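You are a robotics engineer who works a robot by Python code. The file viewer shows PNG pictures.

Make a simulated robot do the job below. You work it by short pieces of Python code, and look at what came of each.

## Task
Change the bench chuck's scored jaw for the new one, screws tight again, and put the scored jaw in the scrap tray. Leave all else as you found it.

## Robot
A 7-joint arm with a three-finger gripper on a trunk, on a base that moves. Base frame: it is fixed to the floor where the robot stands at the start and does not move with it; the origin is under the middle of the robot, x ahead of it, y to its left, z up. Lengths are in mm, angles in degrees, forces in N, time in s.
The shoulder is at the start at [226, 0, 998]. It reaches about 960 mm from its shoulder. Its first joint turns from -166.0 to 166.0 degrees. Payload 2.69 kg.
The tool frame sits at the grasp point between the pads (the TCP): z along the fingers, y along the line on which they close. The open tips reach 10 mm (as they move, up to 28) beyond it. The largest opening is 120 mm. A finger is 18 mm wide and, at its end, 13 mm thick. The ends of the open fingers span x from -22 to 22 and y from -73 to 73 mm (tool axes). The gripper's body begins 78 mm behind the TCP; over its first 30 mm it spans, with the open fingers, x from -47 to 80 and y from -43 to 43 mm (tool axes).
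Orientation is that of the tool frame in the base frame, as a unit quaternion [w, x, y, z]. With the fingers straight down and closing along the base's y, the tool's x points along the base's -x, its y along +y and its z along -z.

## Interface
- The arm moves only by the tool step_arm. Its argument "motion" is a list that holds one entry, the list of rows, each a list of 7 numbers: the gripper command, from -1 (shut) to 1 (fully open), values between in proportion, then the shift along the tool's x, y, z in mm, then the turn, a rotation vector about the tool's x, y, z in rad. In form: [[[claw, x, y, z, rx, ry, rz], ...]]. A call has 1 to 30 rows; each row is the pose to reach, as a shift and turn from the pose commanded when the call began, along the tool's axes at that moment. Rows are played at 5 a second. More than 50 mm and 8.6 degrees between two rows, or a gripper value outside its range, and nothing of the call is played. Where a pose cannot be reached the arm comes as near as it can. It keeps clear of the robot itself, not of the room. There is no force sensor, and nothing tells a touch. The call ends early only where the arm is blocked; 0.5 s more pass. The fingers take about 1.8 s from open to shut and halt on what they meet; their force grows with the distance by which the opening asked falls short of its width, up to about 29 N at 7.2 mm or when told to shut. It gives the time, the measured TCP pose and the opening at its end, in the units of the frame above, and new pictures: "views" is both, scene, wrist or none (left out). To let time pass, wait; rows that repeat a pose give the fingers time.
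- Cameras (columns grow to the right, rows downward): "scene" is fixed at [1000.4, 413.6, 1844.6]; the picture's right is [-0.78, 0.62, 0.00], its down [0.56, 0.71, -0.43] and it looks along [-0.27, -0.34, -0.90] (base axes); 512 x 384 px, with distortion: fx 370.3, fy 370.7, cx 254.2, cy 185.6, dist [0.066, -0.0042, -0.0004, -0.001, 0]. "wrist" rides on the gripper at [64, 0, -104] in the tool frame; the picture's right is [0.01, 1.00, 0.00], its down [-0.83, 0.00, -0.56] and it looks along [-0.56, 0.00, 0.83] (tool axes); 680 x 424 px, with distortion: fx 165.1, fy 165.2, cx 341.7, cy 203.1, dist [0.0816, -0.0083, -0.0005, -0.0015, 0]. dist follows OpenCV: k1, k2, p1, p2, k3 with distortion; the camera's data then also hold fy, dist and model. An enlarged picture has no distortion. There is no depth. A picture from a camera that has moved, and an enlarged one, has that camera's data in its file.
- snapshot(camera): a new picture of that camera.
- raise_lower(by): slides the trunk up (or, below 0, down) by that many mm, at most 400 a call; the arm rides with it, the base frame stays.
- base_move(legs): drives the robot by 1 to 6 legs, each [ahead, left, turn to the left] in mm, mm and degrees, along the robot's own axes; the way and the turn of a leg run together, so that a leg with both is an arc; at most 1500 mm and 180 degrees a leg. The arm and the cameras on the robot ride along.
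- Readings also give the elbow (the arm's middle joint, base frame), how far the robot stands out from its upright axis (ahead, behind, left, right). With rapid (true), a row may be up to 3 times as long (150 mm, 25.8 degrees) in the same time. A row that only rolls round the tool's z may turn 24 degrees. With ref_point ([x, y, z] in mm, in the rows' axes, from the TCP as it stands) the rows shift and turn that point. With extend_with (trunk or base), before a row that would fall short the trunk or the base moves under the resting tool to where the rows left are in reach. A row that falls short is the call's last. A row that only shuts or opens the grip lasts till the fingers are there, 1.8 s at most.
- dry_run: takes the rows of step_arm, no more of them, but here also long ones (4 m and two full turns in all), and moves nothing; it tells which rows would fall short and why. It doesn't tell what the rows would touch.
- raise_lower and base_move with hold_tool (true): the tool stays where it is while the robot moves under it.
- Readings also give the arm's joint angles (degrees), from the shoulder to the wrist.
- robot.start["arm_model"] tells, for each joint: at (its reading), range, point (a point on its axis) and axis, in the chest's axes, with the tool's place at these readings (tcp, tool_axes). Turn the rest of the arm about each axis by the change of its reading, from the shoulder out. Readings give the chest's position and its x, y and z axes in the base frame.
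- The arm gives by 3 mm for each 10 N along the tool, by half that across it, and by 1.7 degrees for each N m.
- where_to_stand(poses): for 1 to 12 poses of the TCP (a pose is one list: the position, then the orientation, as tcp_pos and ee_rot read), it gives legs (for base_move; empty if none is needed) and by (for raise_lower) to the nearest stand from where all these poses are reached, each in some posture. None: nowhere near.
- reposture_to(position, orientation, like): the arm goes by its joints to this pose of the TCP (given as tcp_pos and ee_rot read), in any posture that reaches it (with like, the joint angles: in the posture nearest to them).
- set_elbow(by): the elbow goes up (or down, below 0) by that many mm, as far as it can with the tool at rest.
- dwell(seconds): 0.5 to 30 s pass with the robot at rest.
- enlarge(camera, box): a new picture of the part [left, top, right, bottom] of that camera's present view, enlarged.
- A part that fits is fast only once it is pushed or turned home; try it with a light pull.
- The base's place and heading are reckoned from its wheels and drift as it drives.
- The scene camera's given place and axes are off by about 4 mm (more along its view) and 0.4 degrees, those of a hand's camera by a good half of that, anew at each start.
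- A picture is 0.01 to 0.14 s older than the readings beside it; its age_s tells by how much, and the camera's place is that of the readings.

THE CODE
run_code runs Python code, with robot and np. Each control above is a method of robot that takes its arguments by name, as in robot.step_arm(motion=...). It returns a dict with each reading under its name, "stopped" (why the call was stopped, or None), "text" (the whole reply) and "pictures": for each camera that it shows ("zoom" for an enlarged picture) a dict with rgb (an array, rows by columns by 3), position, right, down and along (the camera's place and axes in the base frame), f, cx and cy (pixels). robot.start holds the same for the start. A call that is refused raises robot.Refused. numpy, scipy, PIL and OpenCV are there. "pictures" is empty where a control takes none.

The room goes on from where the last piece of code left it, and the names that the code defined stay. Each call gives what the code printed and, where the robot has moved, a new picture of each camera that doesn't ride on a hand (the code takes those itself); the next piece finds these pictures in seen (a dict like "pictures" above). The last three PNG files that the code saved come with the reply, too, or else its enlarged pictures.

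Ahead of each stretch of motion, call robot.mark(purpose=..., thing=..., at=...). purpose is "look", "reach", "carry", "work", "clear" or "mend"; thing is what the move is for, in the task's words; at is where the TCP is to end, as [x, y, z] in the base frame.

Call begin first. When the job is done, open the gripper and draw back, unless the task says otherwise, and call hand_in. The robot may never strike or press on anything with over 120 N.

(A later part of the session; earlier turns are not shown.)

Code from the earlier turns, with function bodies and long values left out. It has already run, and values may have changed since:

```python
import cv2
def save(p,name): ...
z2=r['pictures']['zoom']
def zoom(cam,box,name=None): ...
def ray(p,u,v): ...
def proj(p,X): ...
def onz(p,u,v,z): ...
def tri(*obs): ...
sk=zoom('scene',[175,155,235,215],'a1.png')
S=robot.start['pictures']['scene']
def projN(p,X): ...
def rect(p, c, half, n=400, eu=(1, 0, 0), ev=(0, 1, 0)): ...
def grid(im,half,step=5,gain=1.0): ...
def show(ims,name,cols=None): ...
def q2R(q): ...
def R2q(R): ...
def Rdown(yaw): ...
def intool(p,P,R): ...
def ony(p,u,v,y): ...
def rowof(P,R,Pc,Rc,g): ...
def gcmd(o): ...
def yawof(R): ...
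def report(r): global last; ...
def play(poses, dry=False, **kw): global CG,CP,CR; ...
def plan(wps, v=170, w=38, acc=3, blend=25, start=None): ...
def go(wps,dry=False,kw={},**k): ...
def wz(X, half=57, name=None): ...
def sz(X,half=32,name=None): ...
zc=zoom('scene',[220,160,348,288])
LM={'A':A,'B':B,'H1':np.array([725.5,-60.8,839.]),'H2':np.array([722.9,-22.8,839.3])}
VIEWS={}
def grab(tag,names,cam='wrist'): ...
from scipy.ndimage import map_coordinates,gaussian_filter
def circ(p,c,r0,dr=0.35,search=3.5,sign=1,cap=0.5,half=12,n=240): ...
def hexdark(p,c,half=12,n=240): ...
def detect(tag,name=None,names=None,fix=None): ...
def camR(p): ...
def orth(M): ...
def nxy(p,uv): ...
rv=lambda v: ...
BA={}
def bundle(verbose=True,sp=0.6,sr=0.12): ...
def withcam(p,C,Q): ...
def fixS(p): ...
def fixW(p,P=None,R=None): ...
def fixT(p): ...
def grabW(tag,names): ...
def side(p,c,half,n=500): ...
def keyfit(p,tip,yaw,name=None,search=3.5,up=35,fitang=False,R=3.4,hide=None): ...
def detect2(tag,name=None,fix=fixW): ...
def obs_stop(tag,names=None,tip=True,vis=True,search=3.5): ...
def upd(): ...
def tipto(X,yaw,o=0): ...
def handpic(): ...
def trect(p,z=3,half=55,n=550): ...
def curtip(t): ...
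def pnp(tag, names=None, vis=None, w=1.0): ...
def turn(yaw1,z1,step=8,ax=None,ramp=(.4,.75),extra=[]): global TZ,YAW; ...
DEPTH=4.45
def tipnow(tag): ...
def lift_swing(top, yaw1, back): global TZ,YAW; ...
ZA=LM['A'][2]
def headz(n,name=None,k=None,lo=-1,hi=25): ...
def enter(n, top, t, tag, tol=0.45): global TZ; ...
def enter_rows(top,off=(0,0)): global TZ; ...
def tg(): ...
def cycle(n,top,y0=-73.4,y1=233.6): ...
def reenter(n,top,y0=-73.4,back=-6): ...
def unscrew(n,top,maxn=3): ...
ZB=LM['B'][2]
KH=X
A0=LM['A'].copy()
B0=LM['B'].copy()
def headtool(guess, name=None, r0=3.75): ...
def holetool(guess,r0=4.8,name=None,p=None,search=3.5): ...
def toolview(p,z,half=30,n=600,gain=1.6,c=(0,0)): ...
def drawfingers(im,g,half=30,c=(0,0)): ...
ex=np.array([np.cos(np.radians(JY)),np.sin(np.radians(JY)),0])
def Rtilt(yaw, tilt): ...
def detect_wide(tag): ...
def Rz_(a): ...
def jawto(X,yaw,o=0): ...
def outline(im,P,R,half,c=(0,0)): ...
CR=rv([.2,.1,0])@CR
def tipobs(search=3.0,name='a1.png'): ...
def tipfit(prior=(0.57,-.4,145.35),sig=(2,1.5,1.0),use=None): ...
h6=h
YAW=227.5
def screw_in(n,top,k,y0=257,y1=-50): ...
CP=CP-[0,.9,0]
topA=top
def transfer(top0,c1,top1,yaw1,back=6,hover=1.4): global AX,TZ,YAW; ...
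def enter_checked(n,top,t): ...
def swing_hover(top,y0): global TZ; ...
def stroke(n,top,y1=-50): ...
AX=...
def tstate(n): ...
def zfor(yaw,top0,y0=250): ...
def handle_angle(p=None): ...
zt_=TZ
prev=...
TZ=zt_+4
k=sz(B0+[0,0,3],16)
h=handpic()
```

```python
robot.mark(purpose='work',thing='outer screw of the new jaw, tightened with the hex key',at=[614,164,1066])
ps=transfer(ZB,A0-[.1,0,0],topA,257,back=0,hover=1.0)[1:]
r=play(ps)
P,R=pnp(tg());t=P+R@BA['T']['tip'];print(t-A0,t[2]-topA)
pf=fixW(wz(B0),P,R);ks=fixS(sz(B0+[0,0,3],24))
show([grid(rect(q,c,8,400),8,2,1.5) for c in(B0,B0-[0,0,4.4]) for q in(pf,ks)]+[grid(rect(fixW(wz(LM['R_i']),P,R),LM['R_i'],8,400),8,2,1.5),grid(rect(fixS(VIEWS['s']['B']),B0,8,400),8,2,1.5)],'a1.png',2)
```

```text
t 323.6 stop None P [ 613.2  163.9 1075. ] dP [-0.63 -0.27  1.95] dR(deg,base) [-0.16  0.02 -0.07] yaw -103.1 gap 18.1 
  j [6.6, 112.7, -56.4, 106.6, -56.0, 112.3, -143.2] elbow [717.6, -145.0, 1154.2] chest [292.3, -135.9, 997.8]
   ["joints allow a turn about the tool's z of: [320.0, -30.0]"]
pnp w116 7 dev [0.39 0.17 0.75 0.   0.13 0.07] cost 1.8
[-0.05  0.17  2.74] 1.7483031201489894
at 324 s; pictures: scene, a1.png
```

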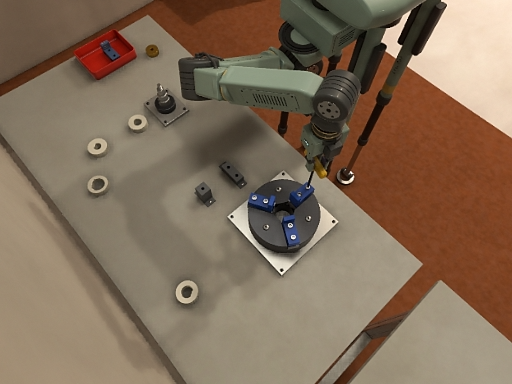

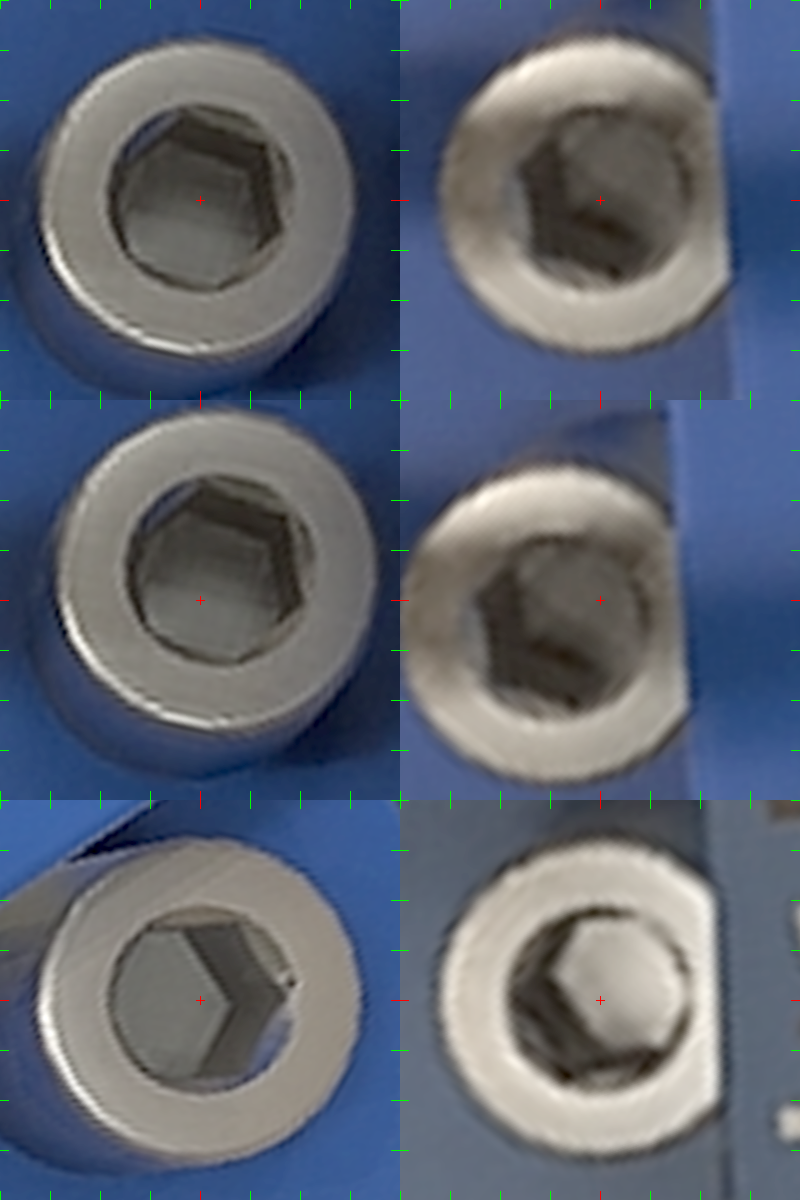

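```python
top=topA
d=enter_checked('A',top,t)
if abs(d-4.3)<.8:
    top=stroke('A',top,y1=10)
    t=swing_hover(top,77);d=enter_checked('A',top,t)
    tstate('A')
k=sz(A0+[0,0,10],32,'a1.png')
```

```text
t 324.8 stop None P [ 613.7  163.4 1068.8] dP [-0.13 -0.77  1.8 ] dR(deg,base) [-0.16  0.02 -0.07] yaw -103.1 gap 18.1 
  j [6.8, 112.2, -56.8, 107.5, -56.4, 111.9, -142.9] elbow [719.5, -145.5, 1153.3] chest [292.4, -135.9, 997.8]
   ["joints allow a turn about the tool's z of: [320.0, -30.0]"]
pnp w117 7 dev [ 0.13  0.07  0.77 -0.05  0.    0.05] cost 0.4
in [ 0.02 -0.07 -3.29] depth 4.28
t 327.8 stop None P [ 613.6  161.9 1068.4] dP [-0.37 -1.91  2.24] dR(deg,base) [ 0.11  0.01 -0.13] yaw 9.9 gap 18.1 
  j [11.9, 119.3, -60.7, 107.6, -51.9, 105.0, 98.8] elbow [700.0, -169.2, 1189.0] chest [292.5, -135.9, 997.4]
   ["joints allow a turn about the tool's z of: [70.0, -270.0]"]
pnp w118 9 dev [ 0.61 -0.28  0.47  0.06  0.22  0.09] cost 0.9
== sank 1.06 left -0.08 [-0.04 -0.12]
t 329.9 stop None P [ 612.7  162.8 1074.6] dP [-1.51 -1.1   2.32] dR(deg,base) [-0.11 -0.23 -0.07] yaw 76.9 gap 18.1 
  j [5.9, 111.6, -55.6, 106.9, -56.9, 113.4, 37.7] elbow [721.2, -140.3, 1152.5] chest [291.5, -137.2, 998.6]
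   ["joints allow a turn about the tool's z of: [140.0, -210.0]"]
pnp w119 10 dev [-0.17  0.19  1.25 -0.05 -0.1   0.09] cost 2.3
hover [0.1  0.06] 2.5457855427835057
t 331.2 stop None P [ 615.1  162.7 1069.8] dP [ 0.89 -1.2   3.87] dR(deg,base) [-0.23  0.11 -0.24] yaw 76.8 gap 18.1 
  j [6.0, 111.1, -56.1, 107.4, -57.1, 113.0, 37.8] elbow [720.9, -142.9, 1146.7] chest [291.4, -137.2, 998.6]
   ["joints allow a turn about the tool's z of: [140.0, -210.0]"]
pnp w120 10 dev [ 0.51  0.43  1.91 -0.18  0.13 -0.05] cost 1.5
in [ 0.06 -0.02 -3.22] depth 3.14
pnp w121 10 dev [ 0.5   0.44  1.92 -0.18  0.13 -0.05] cost 1.5
>> yaw 77 lag -0.05 gap 18.1 handle twist 1.07 shift 0.40 left 1.19 [ 0.06 -0.02]
at 331 s; pictures: scene, a1.png
```

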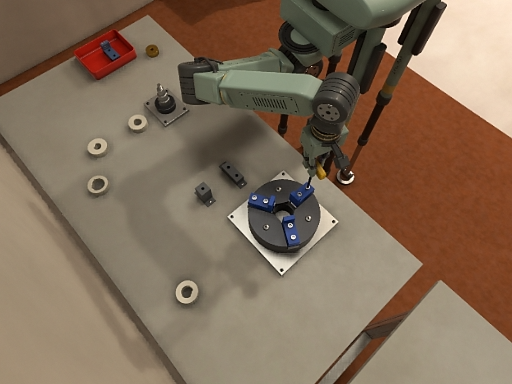

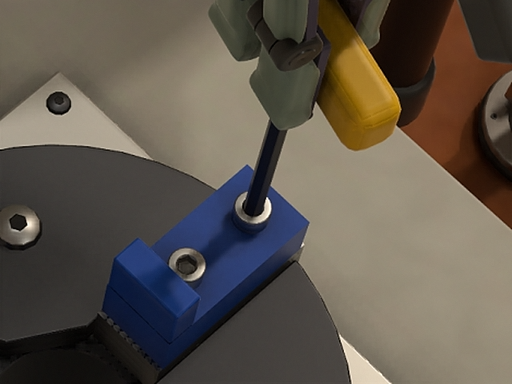

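```python
def handle_angle(p=None):
    p=p or handpic();im=trect(p).astype(float)+1
    s=gaussian_filter(np.clip((im[...,1]-im[...,2])/(im.sum(2))*3,0,.75),1.0);g=np.gradient(s,axis=1)
    def cen(rows):
        G=g[rows].mean(0);l=205+np.argmax(G[205:262]);rr=288+np.argmin(G[288:345]);return (l+rr)/2,rr-l
    (c0,w0_),(c1,w1_)=cen(slice(100,120)),cen(slice(418,438))
    return round(float(np.degrees(np.arctan((c1-c0)/318))),2) if abs(w0_-86)<5 and abs(w1_-86)<5 else np.nan,float(((c0+c1)/2-274.5)/5)
print(handle_angle(h6),handle_angle(h),handle_angle())
zt_=ZA-.1-DEPTH-1.8
ps=[tipto([*AX,zt_+.3],YAW-2)];YAW-=2;TZ=zt_
r=play(ps+turn(38,zt_,step=10));tstate('A')
HP=[]
prev=None
for y in(28,20,13,7,1,-5,-11,-17,-23,-29):
    r=play(turn(y,zt_,step=7,ramp=()));lag,tw=tstate('A');HP.append((y,handpic()))
    if (np.nan_to_num(tw)+lag)>4.0 or last['finger_gap']>19.6: break
show([grid(trect(p_),55,5,1.5) for y,p_ in HP[-2:]],'a1.png')
```

```text
(0.27, -0.15) (0.36, -0.2) (0.27, -0.15)
t 332.8 stop None P [ 615.   162.7 1067.4] dP [ 0.92 -1.11  2.69] dR(deg,base) [ 0.04 -0.11  0.07] yaw 38.1 gap 18.1 
  j [11.9, 119.1, -60.6, 107.9, -52.1, 104.9, 70.7] elbow [696.6, -171.2, 1187.5] chest [291.4, -137.2, 998.6]
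   ["joints allow a turn about the tool's z of: [100.0, -250.0]"]
pnp w122 11 dev [ 0.29 -0.4   1.82  0.12  0.07  0.53] cost 1.3
>> yaw 38 lag 0.53 gap 18.1 handle twist 0.36 shift -0.10 left -0.13 [ 0.   -0.11]
t 333.5 stop None P [ 614.9  163.  1067.4] dP [ 0.86 -0.8   2.69] dR(deg,base) [-0.08 -0.14  0.6 ] yaw 28.6 gap 18.1 
  j [11.4, 118.7, -60.4, 107.6, -52.3, 105.6, 80.7] elbow [701.4, -169.4, 1185.5] chest [292.9, -136.5, 997.8]
   ["joints allow a turn about the tool's z of: [90.0, -260.0]"]
pnp w123 9 dev [ 0.28 -0.14  1.79  0.01  0.07  0.71] cost 1.4
>> yaw 28 lag 0.71 gap 18.1 handle twist 0.36 shift -0.10 left -0.16 [-0.   -0.13]
t 334.1 stop None P [ 615.   163.1 1067.4] dP [ 0.99 -0.7   2.69] dR(deg,base) [-0.11 -0.02  0.73] yaw 20.7 gap 18.1 
  j [11.2, 118.5, -60.3, 107.6, -52.5, 105.8, 88.6] elbow [703.5, -165.9, 1182.4] chest [293.0, -136.5, 998.2]
   ["joints allow a turn about the tool's z of: [80.0, -260.0]"]
pnp w124 8 dev [ 0.43 -0.04  1.79 -0.01  0.13  0.93] cost 2.0
>> yaw 20 lag 0.93 gap 18.1 handle twist 0.63 shift 0.05 left -0.16 [-0.01 -0.07]
t 334.8 stop None P [ 615.2  163.1 1067.4] dP [ 1.22 -0.7   2.69] dR(deg,base) [-0.01  0.11  1.14] yaw 14.1 gap 18.1 
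  j [12.2, 119.9, -61.0, 107.5, -51.5, 104.5, 94.0] elbow [696.0, -167.8, 1194.0] chest [292.9, -136.5, 998.2]
   ["joints allow a turn about the tool's z of: [80.0, -270.0]"]
pnp w125 8 dev [ 0.58 -0.    1.77  0.02  0.23  1.62] cost 3.8
>> yaw 13 lag 1.62 gap 18.1 handle twist 0.90 shift 0.00 left -0.18 [-0.11  0.05]
t 335.4 stop None P [ 614.8  162.9 1067.4] dP [ 0.84 -0.91  2.69] dR(deg,base) [0.11 0.01 1.15] yaw 8.1 gap 18.2 
  j [11.1, 118.2, -59.9, 107.6, -52.6, 106.1, 101.4] elbow [701.8, -168.3, 1182.8] chest [292.9, -136.9, 997.0]
   ["joints allow a turn about the tool's z of: [70.0, -280.0]"]
pnp w126 7 dev [ 0.2  -0.28  1.78  0.16  0.09  1.36] cost 3.1
>> yaw 7 lag 1.36 gap 18.2 handle twist 0.90 shift -0.10 left -0.17 [-0.14  0.13]
t 336.1 stop None P [ 615.   163.  1067.4] dP [ 1.07 -0.82  2.69] dR(deg,base) [0.11 0.12 1.29] yaw 2.3 gap 18.2 
  j [11.9, 119.4, -60.7, 107.5, -51.8, 104.9, 106.2] elbow [698.0, -169.6, 1190.3] chest [292.8, -137.1, 997.2]
   ["joints allow a turn about the tool's z of: [60.0, -280.0]"]
pnp w127 7 dev [ 0.42 -0.11  1.72  0.15  0.19  1.63] cost 3.7
>> yaw 1 lag 1.63 gap 18.2 handle twist 1.08 shift -0.10 left -0.22 [-0.17  0.26]
t 336.9 stop None P [ 615.1  163.1 1067.4] dP [ 1.19 -0.73  2.69] dR(deg,base) [-0.11  0.    1.33] yaw -3.7 gap 18.2 
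  j [11.4, 118.8, -60.6, 107.6, -52.3, 105.4, 112.7] elbow [699.4, -169.3, 1187.5] chest [291.9, -136.8, 999.6]
   ["joints allow a turn about the tool's z of: [60.0, -290.0]"]
pnp w128 8 dev [ 0.5  -0.04  1.87  0.04  0.14  1.52] cost 3.8
>> yaw -5 lag 1.52 gap 18.2 handle twist 1.35 shift -0.15 left -0.08 [0.04 0.05]
t 337.6 stop None P [ 615.   163.  1067.4] dP [ 1.11 -0.84  2.69] dR(deg,base) [0.01 0.11 1.82] yaw -9.2 gap 19.1 
  j [11.4, 118.6, -60.3, 107.6, -52.3, 105.6, 118.3] elbow [700.1, -168.8, 1187.4] chest [291.8, -136.6, 997.7]
   ["joints allow a turn about the tool's z of: [50.0, -300.0]"]
pnp w129 5 dev [0.34 0.08 1.91 0.07 0.14 2.01] cost 4.5
>> yaw -11 lag 2.01 gap 19.1 handle twist 1.71 shift -0.25 left -0.04 [-0.12  0.27]
t 338.4 stop None P [ 615.   162.9 1067.4] dP [ 1.13 -0.96  2.69] dR(deg,base) [0.13 0.1  1.83] yaw -15.2 gap 19.4 
  j [11.2, 118.1, -60.1, 107.7, -52.6, 105.9, 124.7] elbow [700.9, -170.0, 1184.7] chest [292.1, -136.2, 998.6]
   ["joints allow a turn about the tool's z of: [50.0, -300.0]"]
pnp w130 4 dev [ 0.26 -0.01  1.83  0.1   0.06  1.95] cost 4.3
>> yaw -17 lag 1.95 gap 19.4 handle twist 2.25 shift -0.25 left -0.12 [-0.02  0.26]
at 338 s; pictures: scene, a1.png
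```

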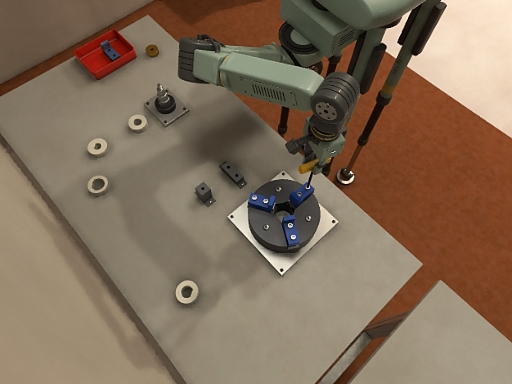

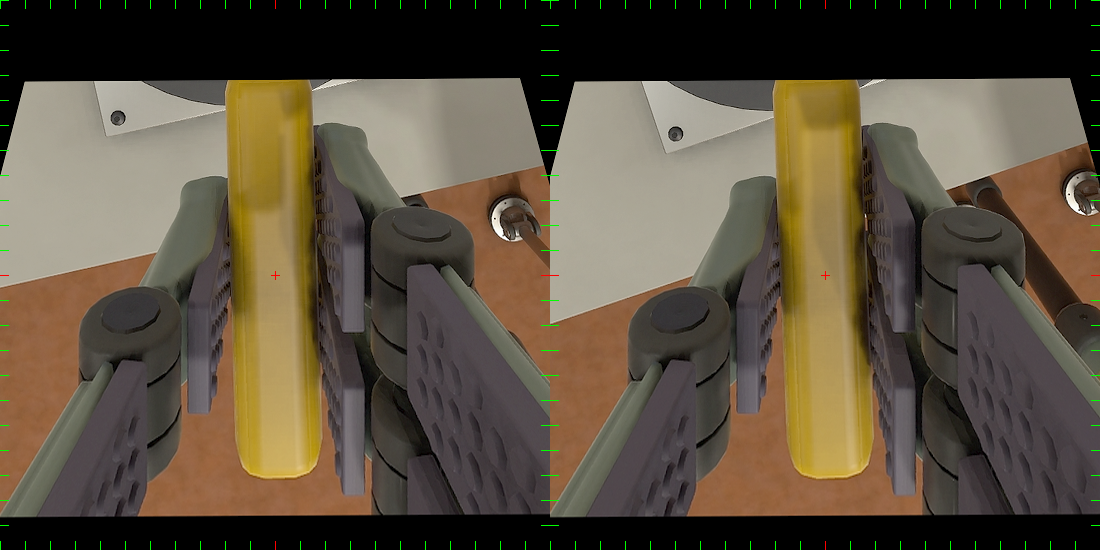

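```python
r=play([tipto([*AX,zt_+.5],-14.5),tipto([*AX,zt_+1.5],-11.6)]);YAW=-11.6;TZ=zt_+1.5
tstate('A')
robot.mark(purpose='work',thing='inner screw of the new jaw, pulled fully tight with the hex key',at=[646,166,1066])
a0=AX.copy();AX=B0[:2]-[.15,0]
ps=[tipto([*a0,ZA-2.5],YAW),tipto([*a0,ZA+1.5],YAW),tipto([*a0,ZA+4],YAW+2)]
for f,z in((.12,4.5),(.38,4.5),(.68,4.2),(.9,3.4),(1,2.4),(1,1.4),(1,.8)):
    ps.append(tipto([*(a0+(AX-a0)*f),ZB+z],YAW+2+(10-YAW-2)*f))
YAW=10;TZ=ZB+.8
r=play(ps)
P,R=pnp(tg());t=P+R@BA['T']['tip'];print(t-B0)
pf=fixW(wz(A0),P,R);ks=fixS(sz(A0+[0,0,3],24))
show([grid(rect(q,A0,8,400),8,2,1.5) for q in(pf,ks)]+[grid(rect(fixS(sz(B0+[0,0,3],24)),[B0[0],B0[1],t[2]],8,400),8,2,1.5)],'a1.png')
```

```text
t 339.1 stop None P [ 614.9  162.3 1067.4] dP [ 1.01 -1.54  1.19] dR(deg,base) [ 0.34 -0.03 -0.46] yaw -12.1 gap 18.7 
  j [11.0, 117.5, -59.5, 108.0, -53.1, 106.3, 122.0] elbow [704.7, -169.7, 1179.6] chest [292.3, -136.1, 998.5]
   ["joints allow a turn about the tool's z of: [50.0, -300.0]"]
pnp w131 7 dev [ 0.22 -0.65  0.42  0.34 -0.02 -0.5 ] cost 1.0
>> yaw -12 lag -0.50 gap 18.7 handle twist 0.72 shift -0.20 left -0.03 [0.18 0.21]
t 341.4 stop None P [ 645.5  165.  1075. ] dP [-0.47 -0.85  3.1 ] dR(deg,base) [ 0.01 -0.11 -0.36] yaw 9.6 gap 18.2 
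  j [8.1, 112.6, -58.2, 103.2, -58.2, 112.8, 98.3] elbow [717.3, -153.3, 1155.1] chest [292.2, -136.2, 998.5]
   ["joints allow a turn about the tool's z of: [80.0, -270.0]"]
pnp w132 11 dev [ 0.76 -0.6   1.23  0.03  0.12 -0.1 ] cost 0.9
[ 0.31 -0.51  2.03]
at 341 s; pictures: scene, a1.png
```

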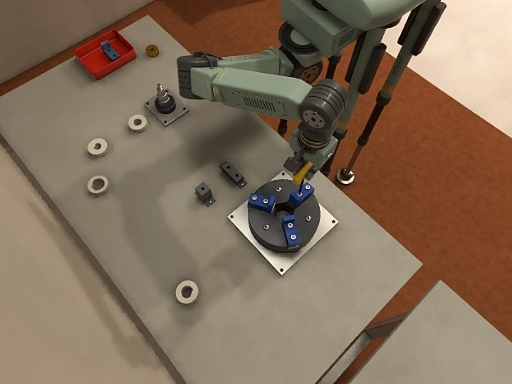

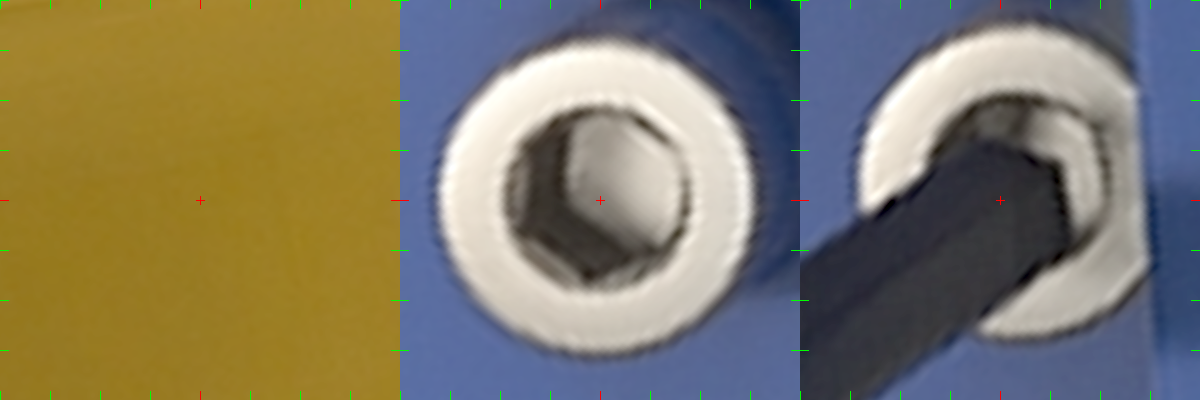

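```python
off=np.array([-.15,.45]);zt_=ZB-.1-DEPTH-1.8
r=play([tipto([*(AX+off*f),ZB+h],YAW) for h,f in((-.2,1),(-1.2,1),(-2.6,.8),(-4.4,.4),(zt_-ZB,0))]);TZ=zt_
t=tipnow(tg());print('in',t-B0)
HP=[]
if t[2]-ZB<-3.2:
    for y in(0,-8,-14,-20,-25,-30,-35,-40,-45):
        r=play(turn(y,zt_,step=7,ramp=()));lag,tw=tstate('B');HP.append((y,handpic()))
        if (np.nan_to_num(tw)+lag)>4.0 or last['finger_gap']>19.35: break
    show([grid(trect(p_),55,5,1.5) for y,p_ in HP[-2:]],'a1.png')
k=sz(B0+[0,0,10],32,'a2.png')
```

```text
t 342.7 stop None P [ 646.9  165.  1067.2] dP [ 0.93 -0.85  2.45] dR(deg,base) [ 0.11  0.01 -0.36] yaw 9.6 gap 18.2 
  j [8.3, 112.0, -58.6, 104.0, -58.6, 112.1, 98.4] elbow [719.3, -157.1, 1150.7] chest [292.2, -136.3, 998.5]
   ["joints allow a turn about the tool's z of: [80.0, -270.0]"]
pnp w133 11 dev [ 1.22 -0.34  1.74  0.19  0.32 -0.13] cost 1.6
in [ 0.27  0.14 -4.61]
t 343.4 stop None P [ 645.3  164.5 1068.2] dP [-0.63 -1.36  3.45] dR(deg,base) [-0.11 -0.11  1.26] yaw 1.3 gap 18.4 
  j [9.3, 113.9, -59.8, 104.0, -57.5, 110.5, 105.8] elbow [712.0, -160.0, 1157.0] chest [292.1, -136.2, 998.5]
   ["joints allow a turn about the tool's z of: [70.0, -280.0]"]
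pnp w134 10 dev [0.62 0.04 1.73 0.01 0.08 1.59] cost 4.1
>> yaw 0 lag 1.59 gap 18.4 handle twist 1.17 shift -0.15 left -0.22 [0.27 0.08]
t 344.0 stop None P [ 645.3  164.4 1068.2] dP [-0.6  -1.47  3.45] dR(deg,base) [ 0.11 -0.12  1.93] yaw -6.1 gap 18.5 
  j [10.4, 115.3, -60.7, 104.1, -56.5, 108.9, 112.1] elbow [713.9, -166.8, 1165.2] chest [292.0, -136.2, 998.5]
   ["joints allow a turn about the tool's z of: [60.0, -290.0]"]
pnp w135 7 dev [0.5  0.03 1.74 0.13 0.1  2.23] cost 5.3
>> yaw -8 lag 2.23 gap 18.5 handle twist 1.53 shift -0.25 left -0.21 [0.07 0.35]
t 344.8 stop None P [ 645.3  164.3 1068.2] dP [-0.58 -1.59  3.45] dR(deg,base) [0.13 0.1  1.71] yaw -12.3 gap 19.3 
  j [10.8, 115.8, -61.1, 104.2, -56.1, 108.2, 118.0] elbow [707.4, -168.4, 1170.2] chest [291.8, -136.1, 999.0]
   ["joints allow a turn about the tool's z of: [50.0, -290.0]"]
pnp w136 9 dev [ 0.58 -0.01  1.86  0.2   0.15  1.97] cost 8.8
>> yaw -14 lag 1.97 gap 19.3 handle twist 2.07 shift -0.35 left -0.08 [0.04 0.49]
at 345 s; pictures: scene, a1.png, a2.png
```

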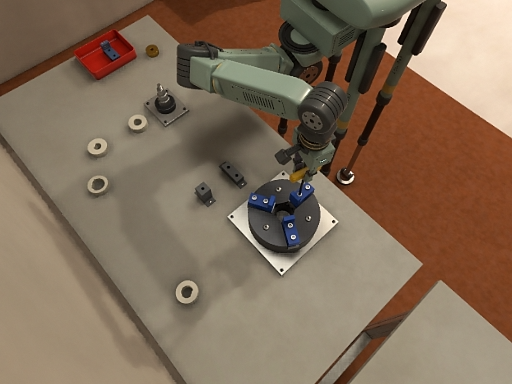

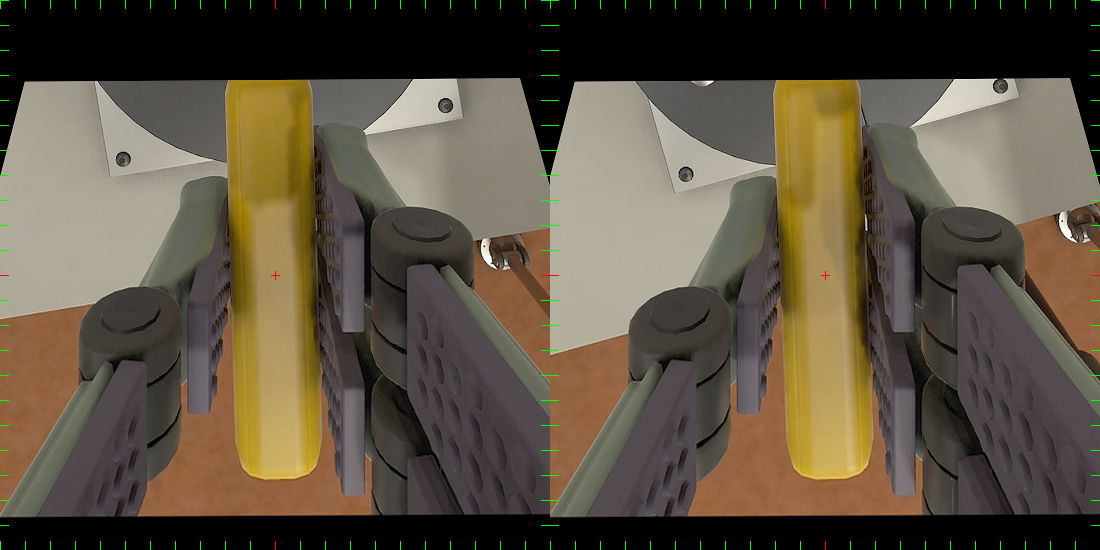

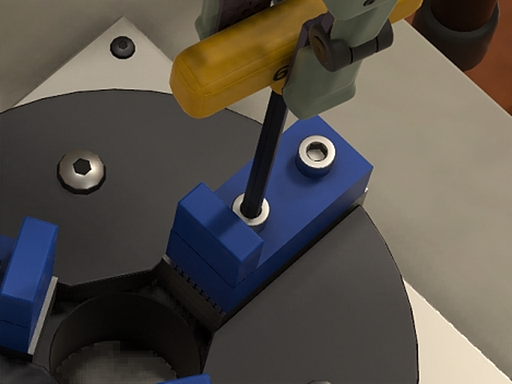

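```python
robot.mark(purpose='carry',thing='T-handle hex key back to its stand',at=[834,-33,966])
ps=[tipto([*AX,zt_+.5],-11),tipto([*AX,zt_+1.6],-7.5),tipto([*AX,ZB-2],-7),tipto([*AX,ZB+3],-7),tipto([*AX,ZB+14],-7)]
wps=[tipto([*AX,958],-3),tipto([800,0,955],78),tipto([KH[0],KH[1],918],93.5),tipto([KH[0],KH[1],KH[2]+6],93.5)]
ps+=plan(wps,v=150,w=41,acc=2,start=ps[-1],blend=15)
r=play(ps)
P,R=pnp(tg());t=P+R@BA['T']['tip'];print(t-KH)
k=sz(KH+[0,0,10]);c,_,_=keyfit(k,t,93.5,'a2.png',R=3.25,search=2);print(c-KH)
ks=fixS(sz(A0+ex*16,24,'a3.png'))
show([grid(rect(q,c_,8,400),8,2,1.5) for q in(ks,fixS(VIEWS['s']['A'])) for c_ in(A0,B0)],'a1.png',2)
```

```text
t 349.3 stop None P [ 835.4  -32.8 1032.5] dP [ 1.41 -0.07  3.33] dR(deg,base) [-0.32 -0.01 -0.01] yaw 93.5 gap 17.9 
  j [39.3, 109.6, -66.0, 97.3, -66.2, 109.9, -27.2] elbow [670.3, -326.3, 1134.1] chest [292.7, -137.9, 998.9]
   ["joints allow a turn about the tool's z of: [200.0, -140.0]"]
pnp w137 4 dev [ 2.26  0.47  0.47 -0.13 -0.12  0.09] cost 0.5
[2.57 0.13 6.47]
tip [836.71 -33.   883.77] tilt%%/ang/R [-0.16 -0.32  3.23] score 1.72
[ 2.94 -0.34  6.47]
at 349 s; pictures: scene, a2.png, a3.png, a1.png
```

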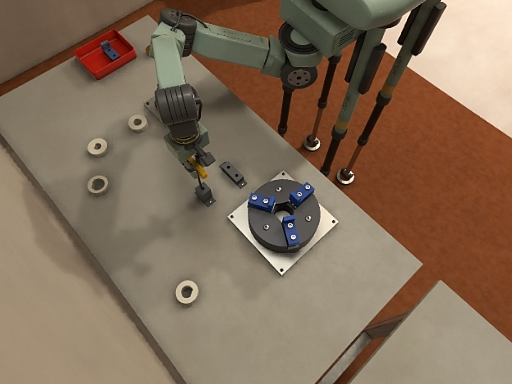

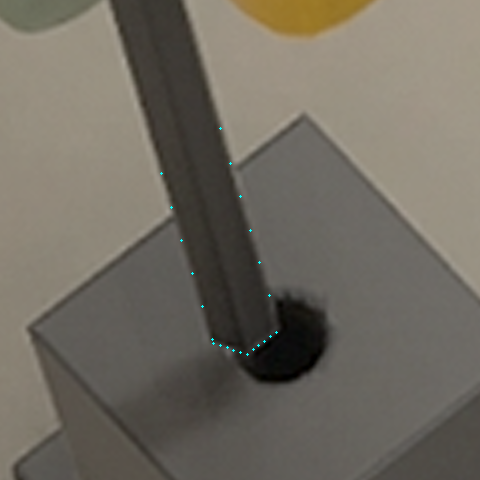

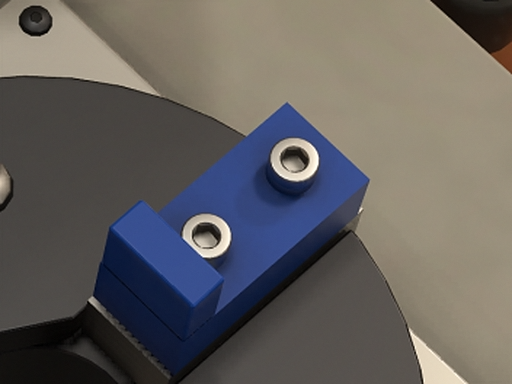

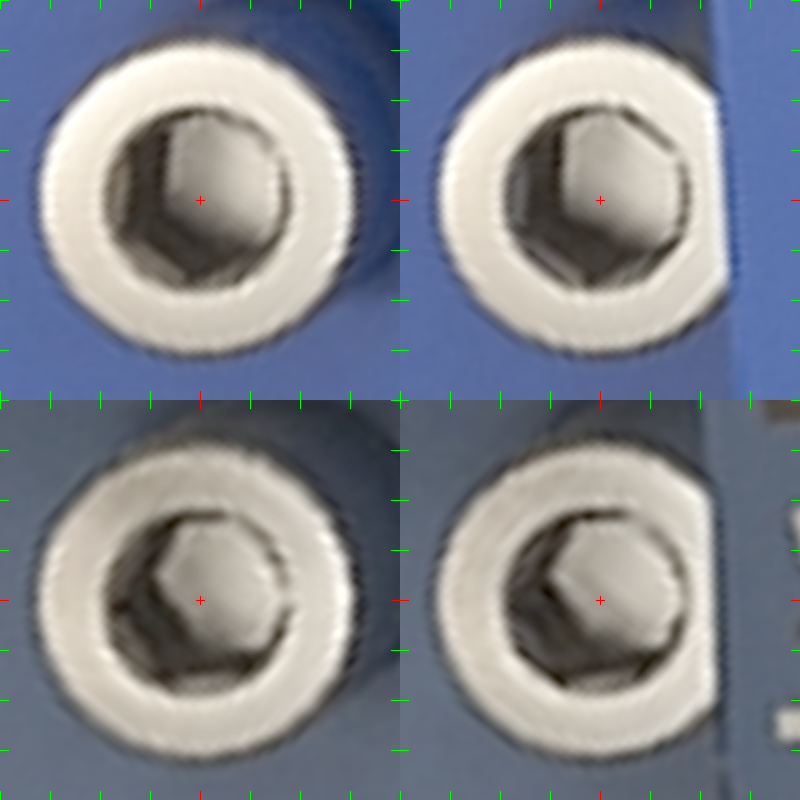

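```python
o=np.array([-2.1,.1,0])
r=play([tipto(KH+o*f+[0,0,h],93.5) for h,f in((4,.6),(2.3,1),(1.5,1))])
t=tipnow(tg());e=(t-KH)*[1,1,0];print(t-KH)
if np.linalg.norm(e)<1.8:
    o=o-e*.7
    r=play([tipto(KH+o+[0,0,h],93.5) for h in(.3,-2.5,-7)])
    t=tipnow(tg());print(t-KH)
k=sz(KH+[0,0,10],32,'a1.png')
```

```text
t 350.3 stop None P [ 832.1  -34.8 1028.7] dP [ 0.21 -2.17  4.03] dR(deg,base) [-0.25  0.07 -0.01] yaw 93.5 gap 17.9 
  j [39.9, 109.2, -66.0, 98.3, -66.2, 109.7, -26.8] elbow [669.6, -326.3, 1127.6] chest [292.7, -137.9, 998.9]
   ["joints allow a turn about the tool's z of: [200.0, -140.0]"]
pnp w138 4 dev [ 1.76 -0.86  1.74 -0.15 -0.08  0.07] cost 0.5
[-0.14 -1.14  3.24]
t 351.2 stop None P [ 832.7  -31.1 1019.3] dP [0.71 0.74 3.13] dR(deg,base) [-0.32 -0.01 -0.01] yaw 93.5 gap 17.9 
  j [39.9, 108.7, -66.5, 99.2, -66.7, 109.0, -26.4] elbow [670.3, -327.7, 1126.3] chest [292.7, -137.9, 998.9]
   ["joints allow a turn about the tool's z of: [200.0, -140.0]"]
pnp w139 4 dev [ 1.49 -0.09  2.22 -0.16 -0.1   0.06] cost 0.6
[-0.24  0.4  -4.78]
at 351 s; pictures: scene, a1.png
```

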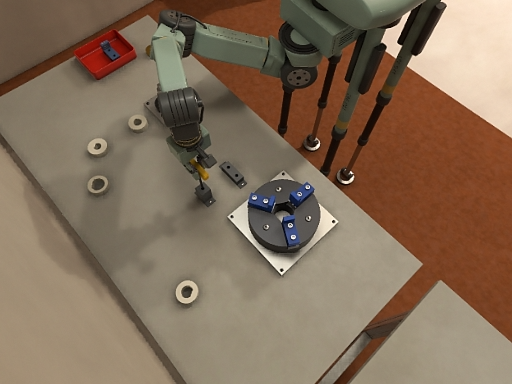

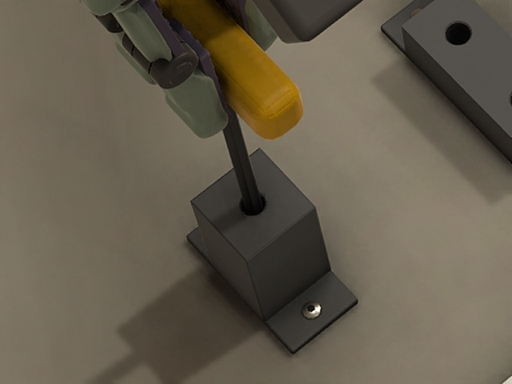

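```python
r=go([tipto([KH[0]-1.3,KH[1]+.3,819.6],93.5)],v=90,acc=2)
robot.mark(purpose='clear',thing='T-handle hex key in its stand',at=[720,-90,1090])
r=play([(CP,CR,40)])
r=go([(CP+[0,0,55],CR,46),(np.array([790,-55,1065.]),CR,85),(np.array([720,-90,1090.]),CR,120)],v=170,acc=2)
E=robot.snapshot(camera='scene')['pictures']['scene']
a=cv2.resize(S['rgb'],None,fx=1.5,fy=1.5,interpolation=cv2.INTER_CUBIC);b=cv2.resize(E['rgb'],None,fx=1.5,fy=1.5,interpolation=cv2.INTER_CUBIC)
show([a,b],'a1.png')
c1=zoom('scene',[220,160,348,288]);t1=zoom('scene',[60,10,200,140]);k1=zoom('scene',[175,155,235,215])
show([zc['rgb'],c1['rgb'],sk['rgb'],k1['rgb']],'a2.png',2)
show([z2['rgb'],t1['rgb']],'a3.png')
```

```text
t 352.5 stop None P [831.6 -33.3 970.3] dP [-1.09 -0.87  4.83] dR(deg,base) [-0.25  0.07 -0.01] yaw 93.5 gap 17.9 
  j [42.4, 107.5, -72.2, 104.5, -68.2, 102.1, -26.3] elbow [667.9, -343.5, 1117.1] chest [292.1, -136.9, 999.5]
   ["joints allow a turn about the tool's z of: [200.0, -150.0]"]
t 353.3 stop None P [831.7 -33.4 970.3] dP [-0.99 -0.97  4.83] dR(deg,base) [-0.25  0.07 -0.01] yaw 93.5 gap 39.9 
  j [42.4, 107.5, -72.2, 104.5, -68.2, 102.1, -26.3] elbow [667.9, -343.5, 1117.1] chest [292.0, -136.9, 999.4]
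   ["joints allow a turn about the tool's z of: [200.0, -150.0]"]
t 355.8 stop None P [ 718.5  -90.5 1090.2] dP [-1.5 -0.5  0.2] dR(deg,base) [-0.16 -0.   -0.1 ] yaw 93.4 gap 119.7 
  j [56.4, 114.1, -51.0, 111.4, -50.4, 112.8, -21.6] elbow [591.0, -386.6, 1166.6] chest [292.1, -136.9, 999.4]
   ["joints allow a turn about the tool's z of: [200.0, -150.0]"]
at 356 s; pictures: scene, a1.png, a2.png, a3.png
```

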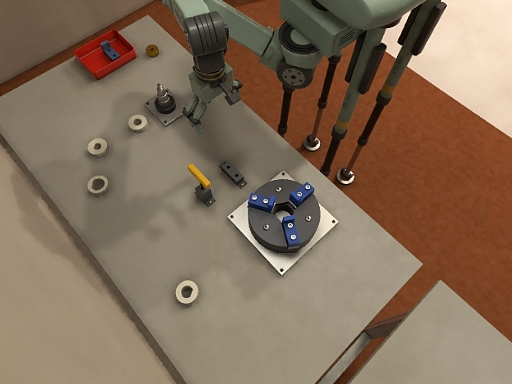

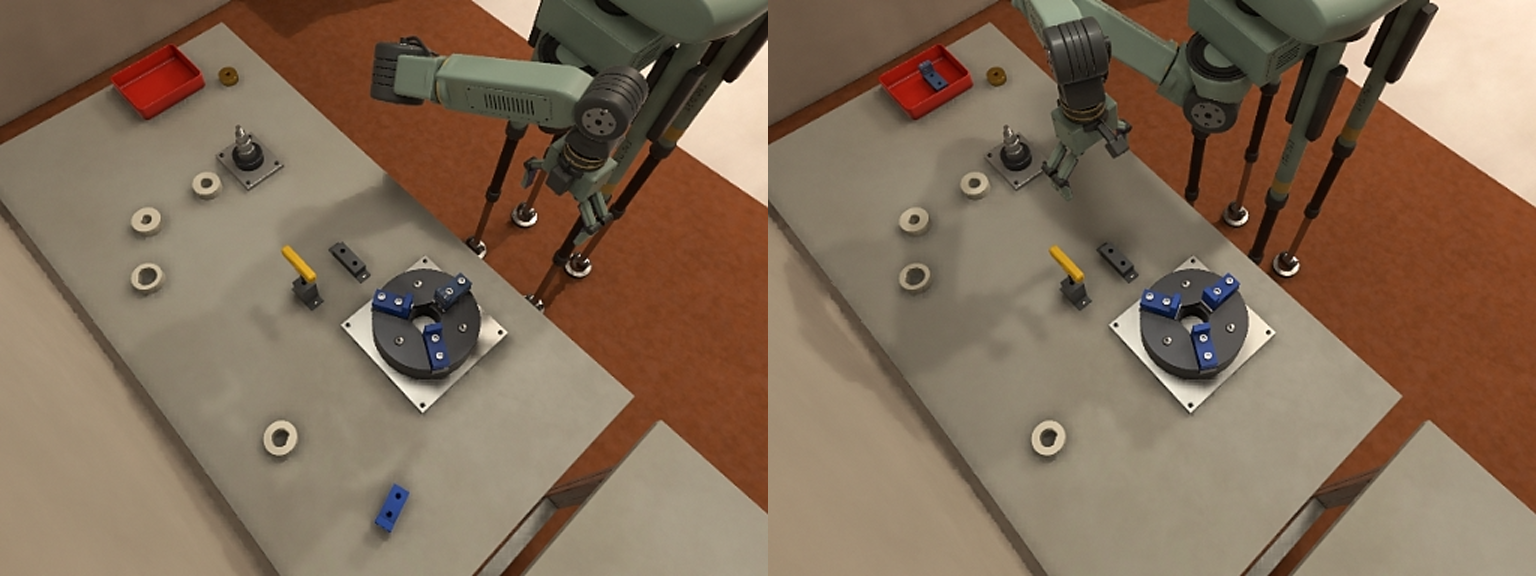

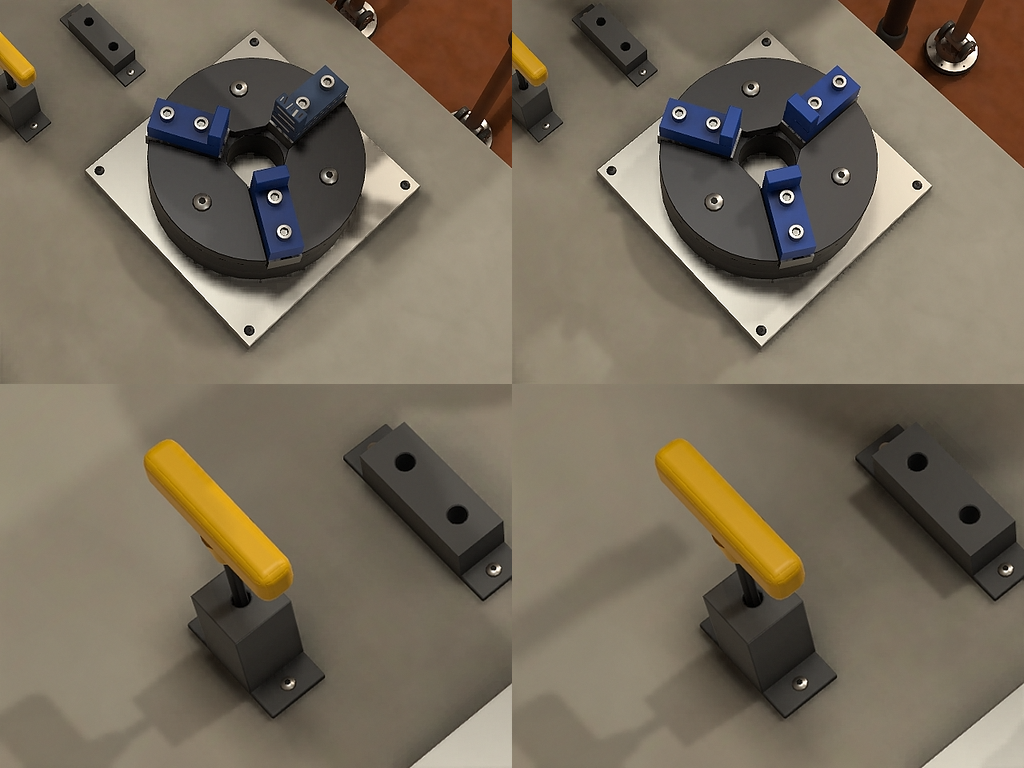

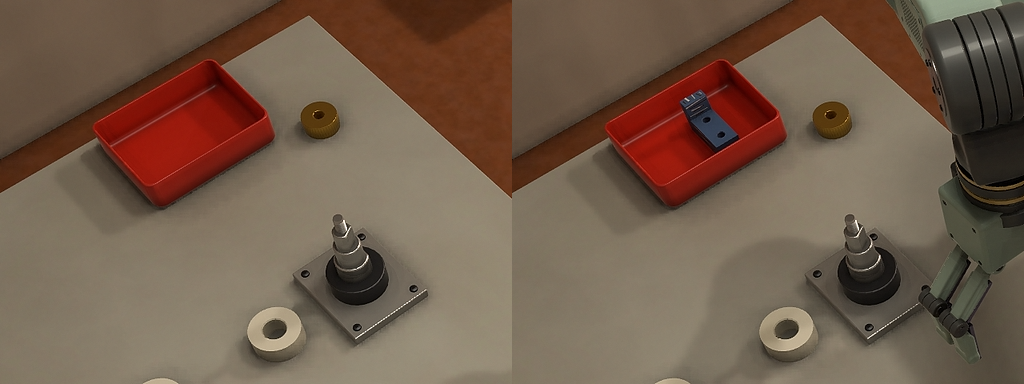

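Request:
hand_in()

```text
Handed in.
```

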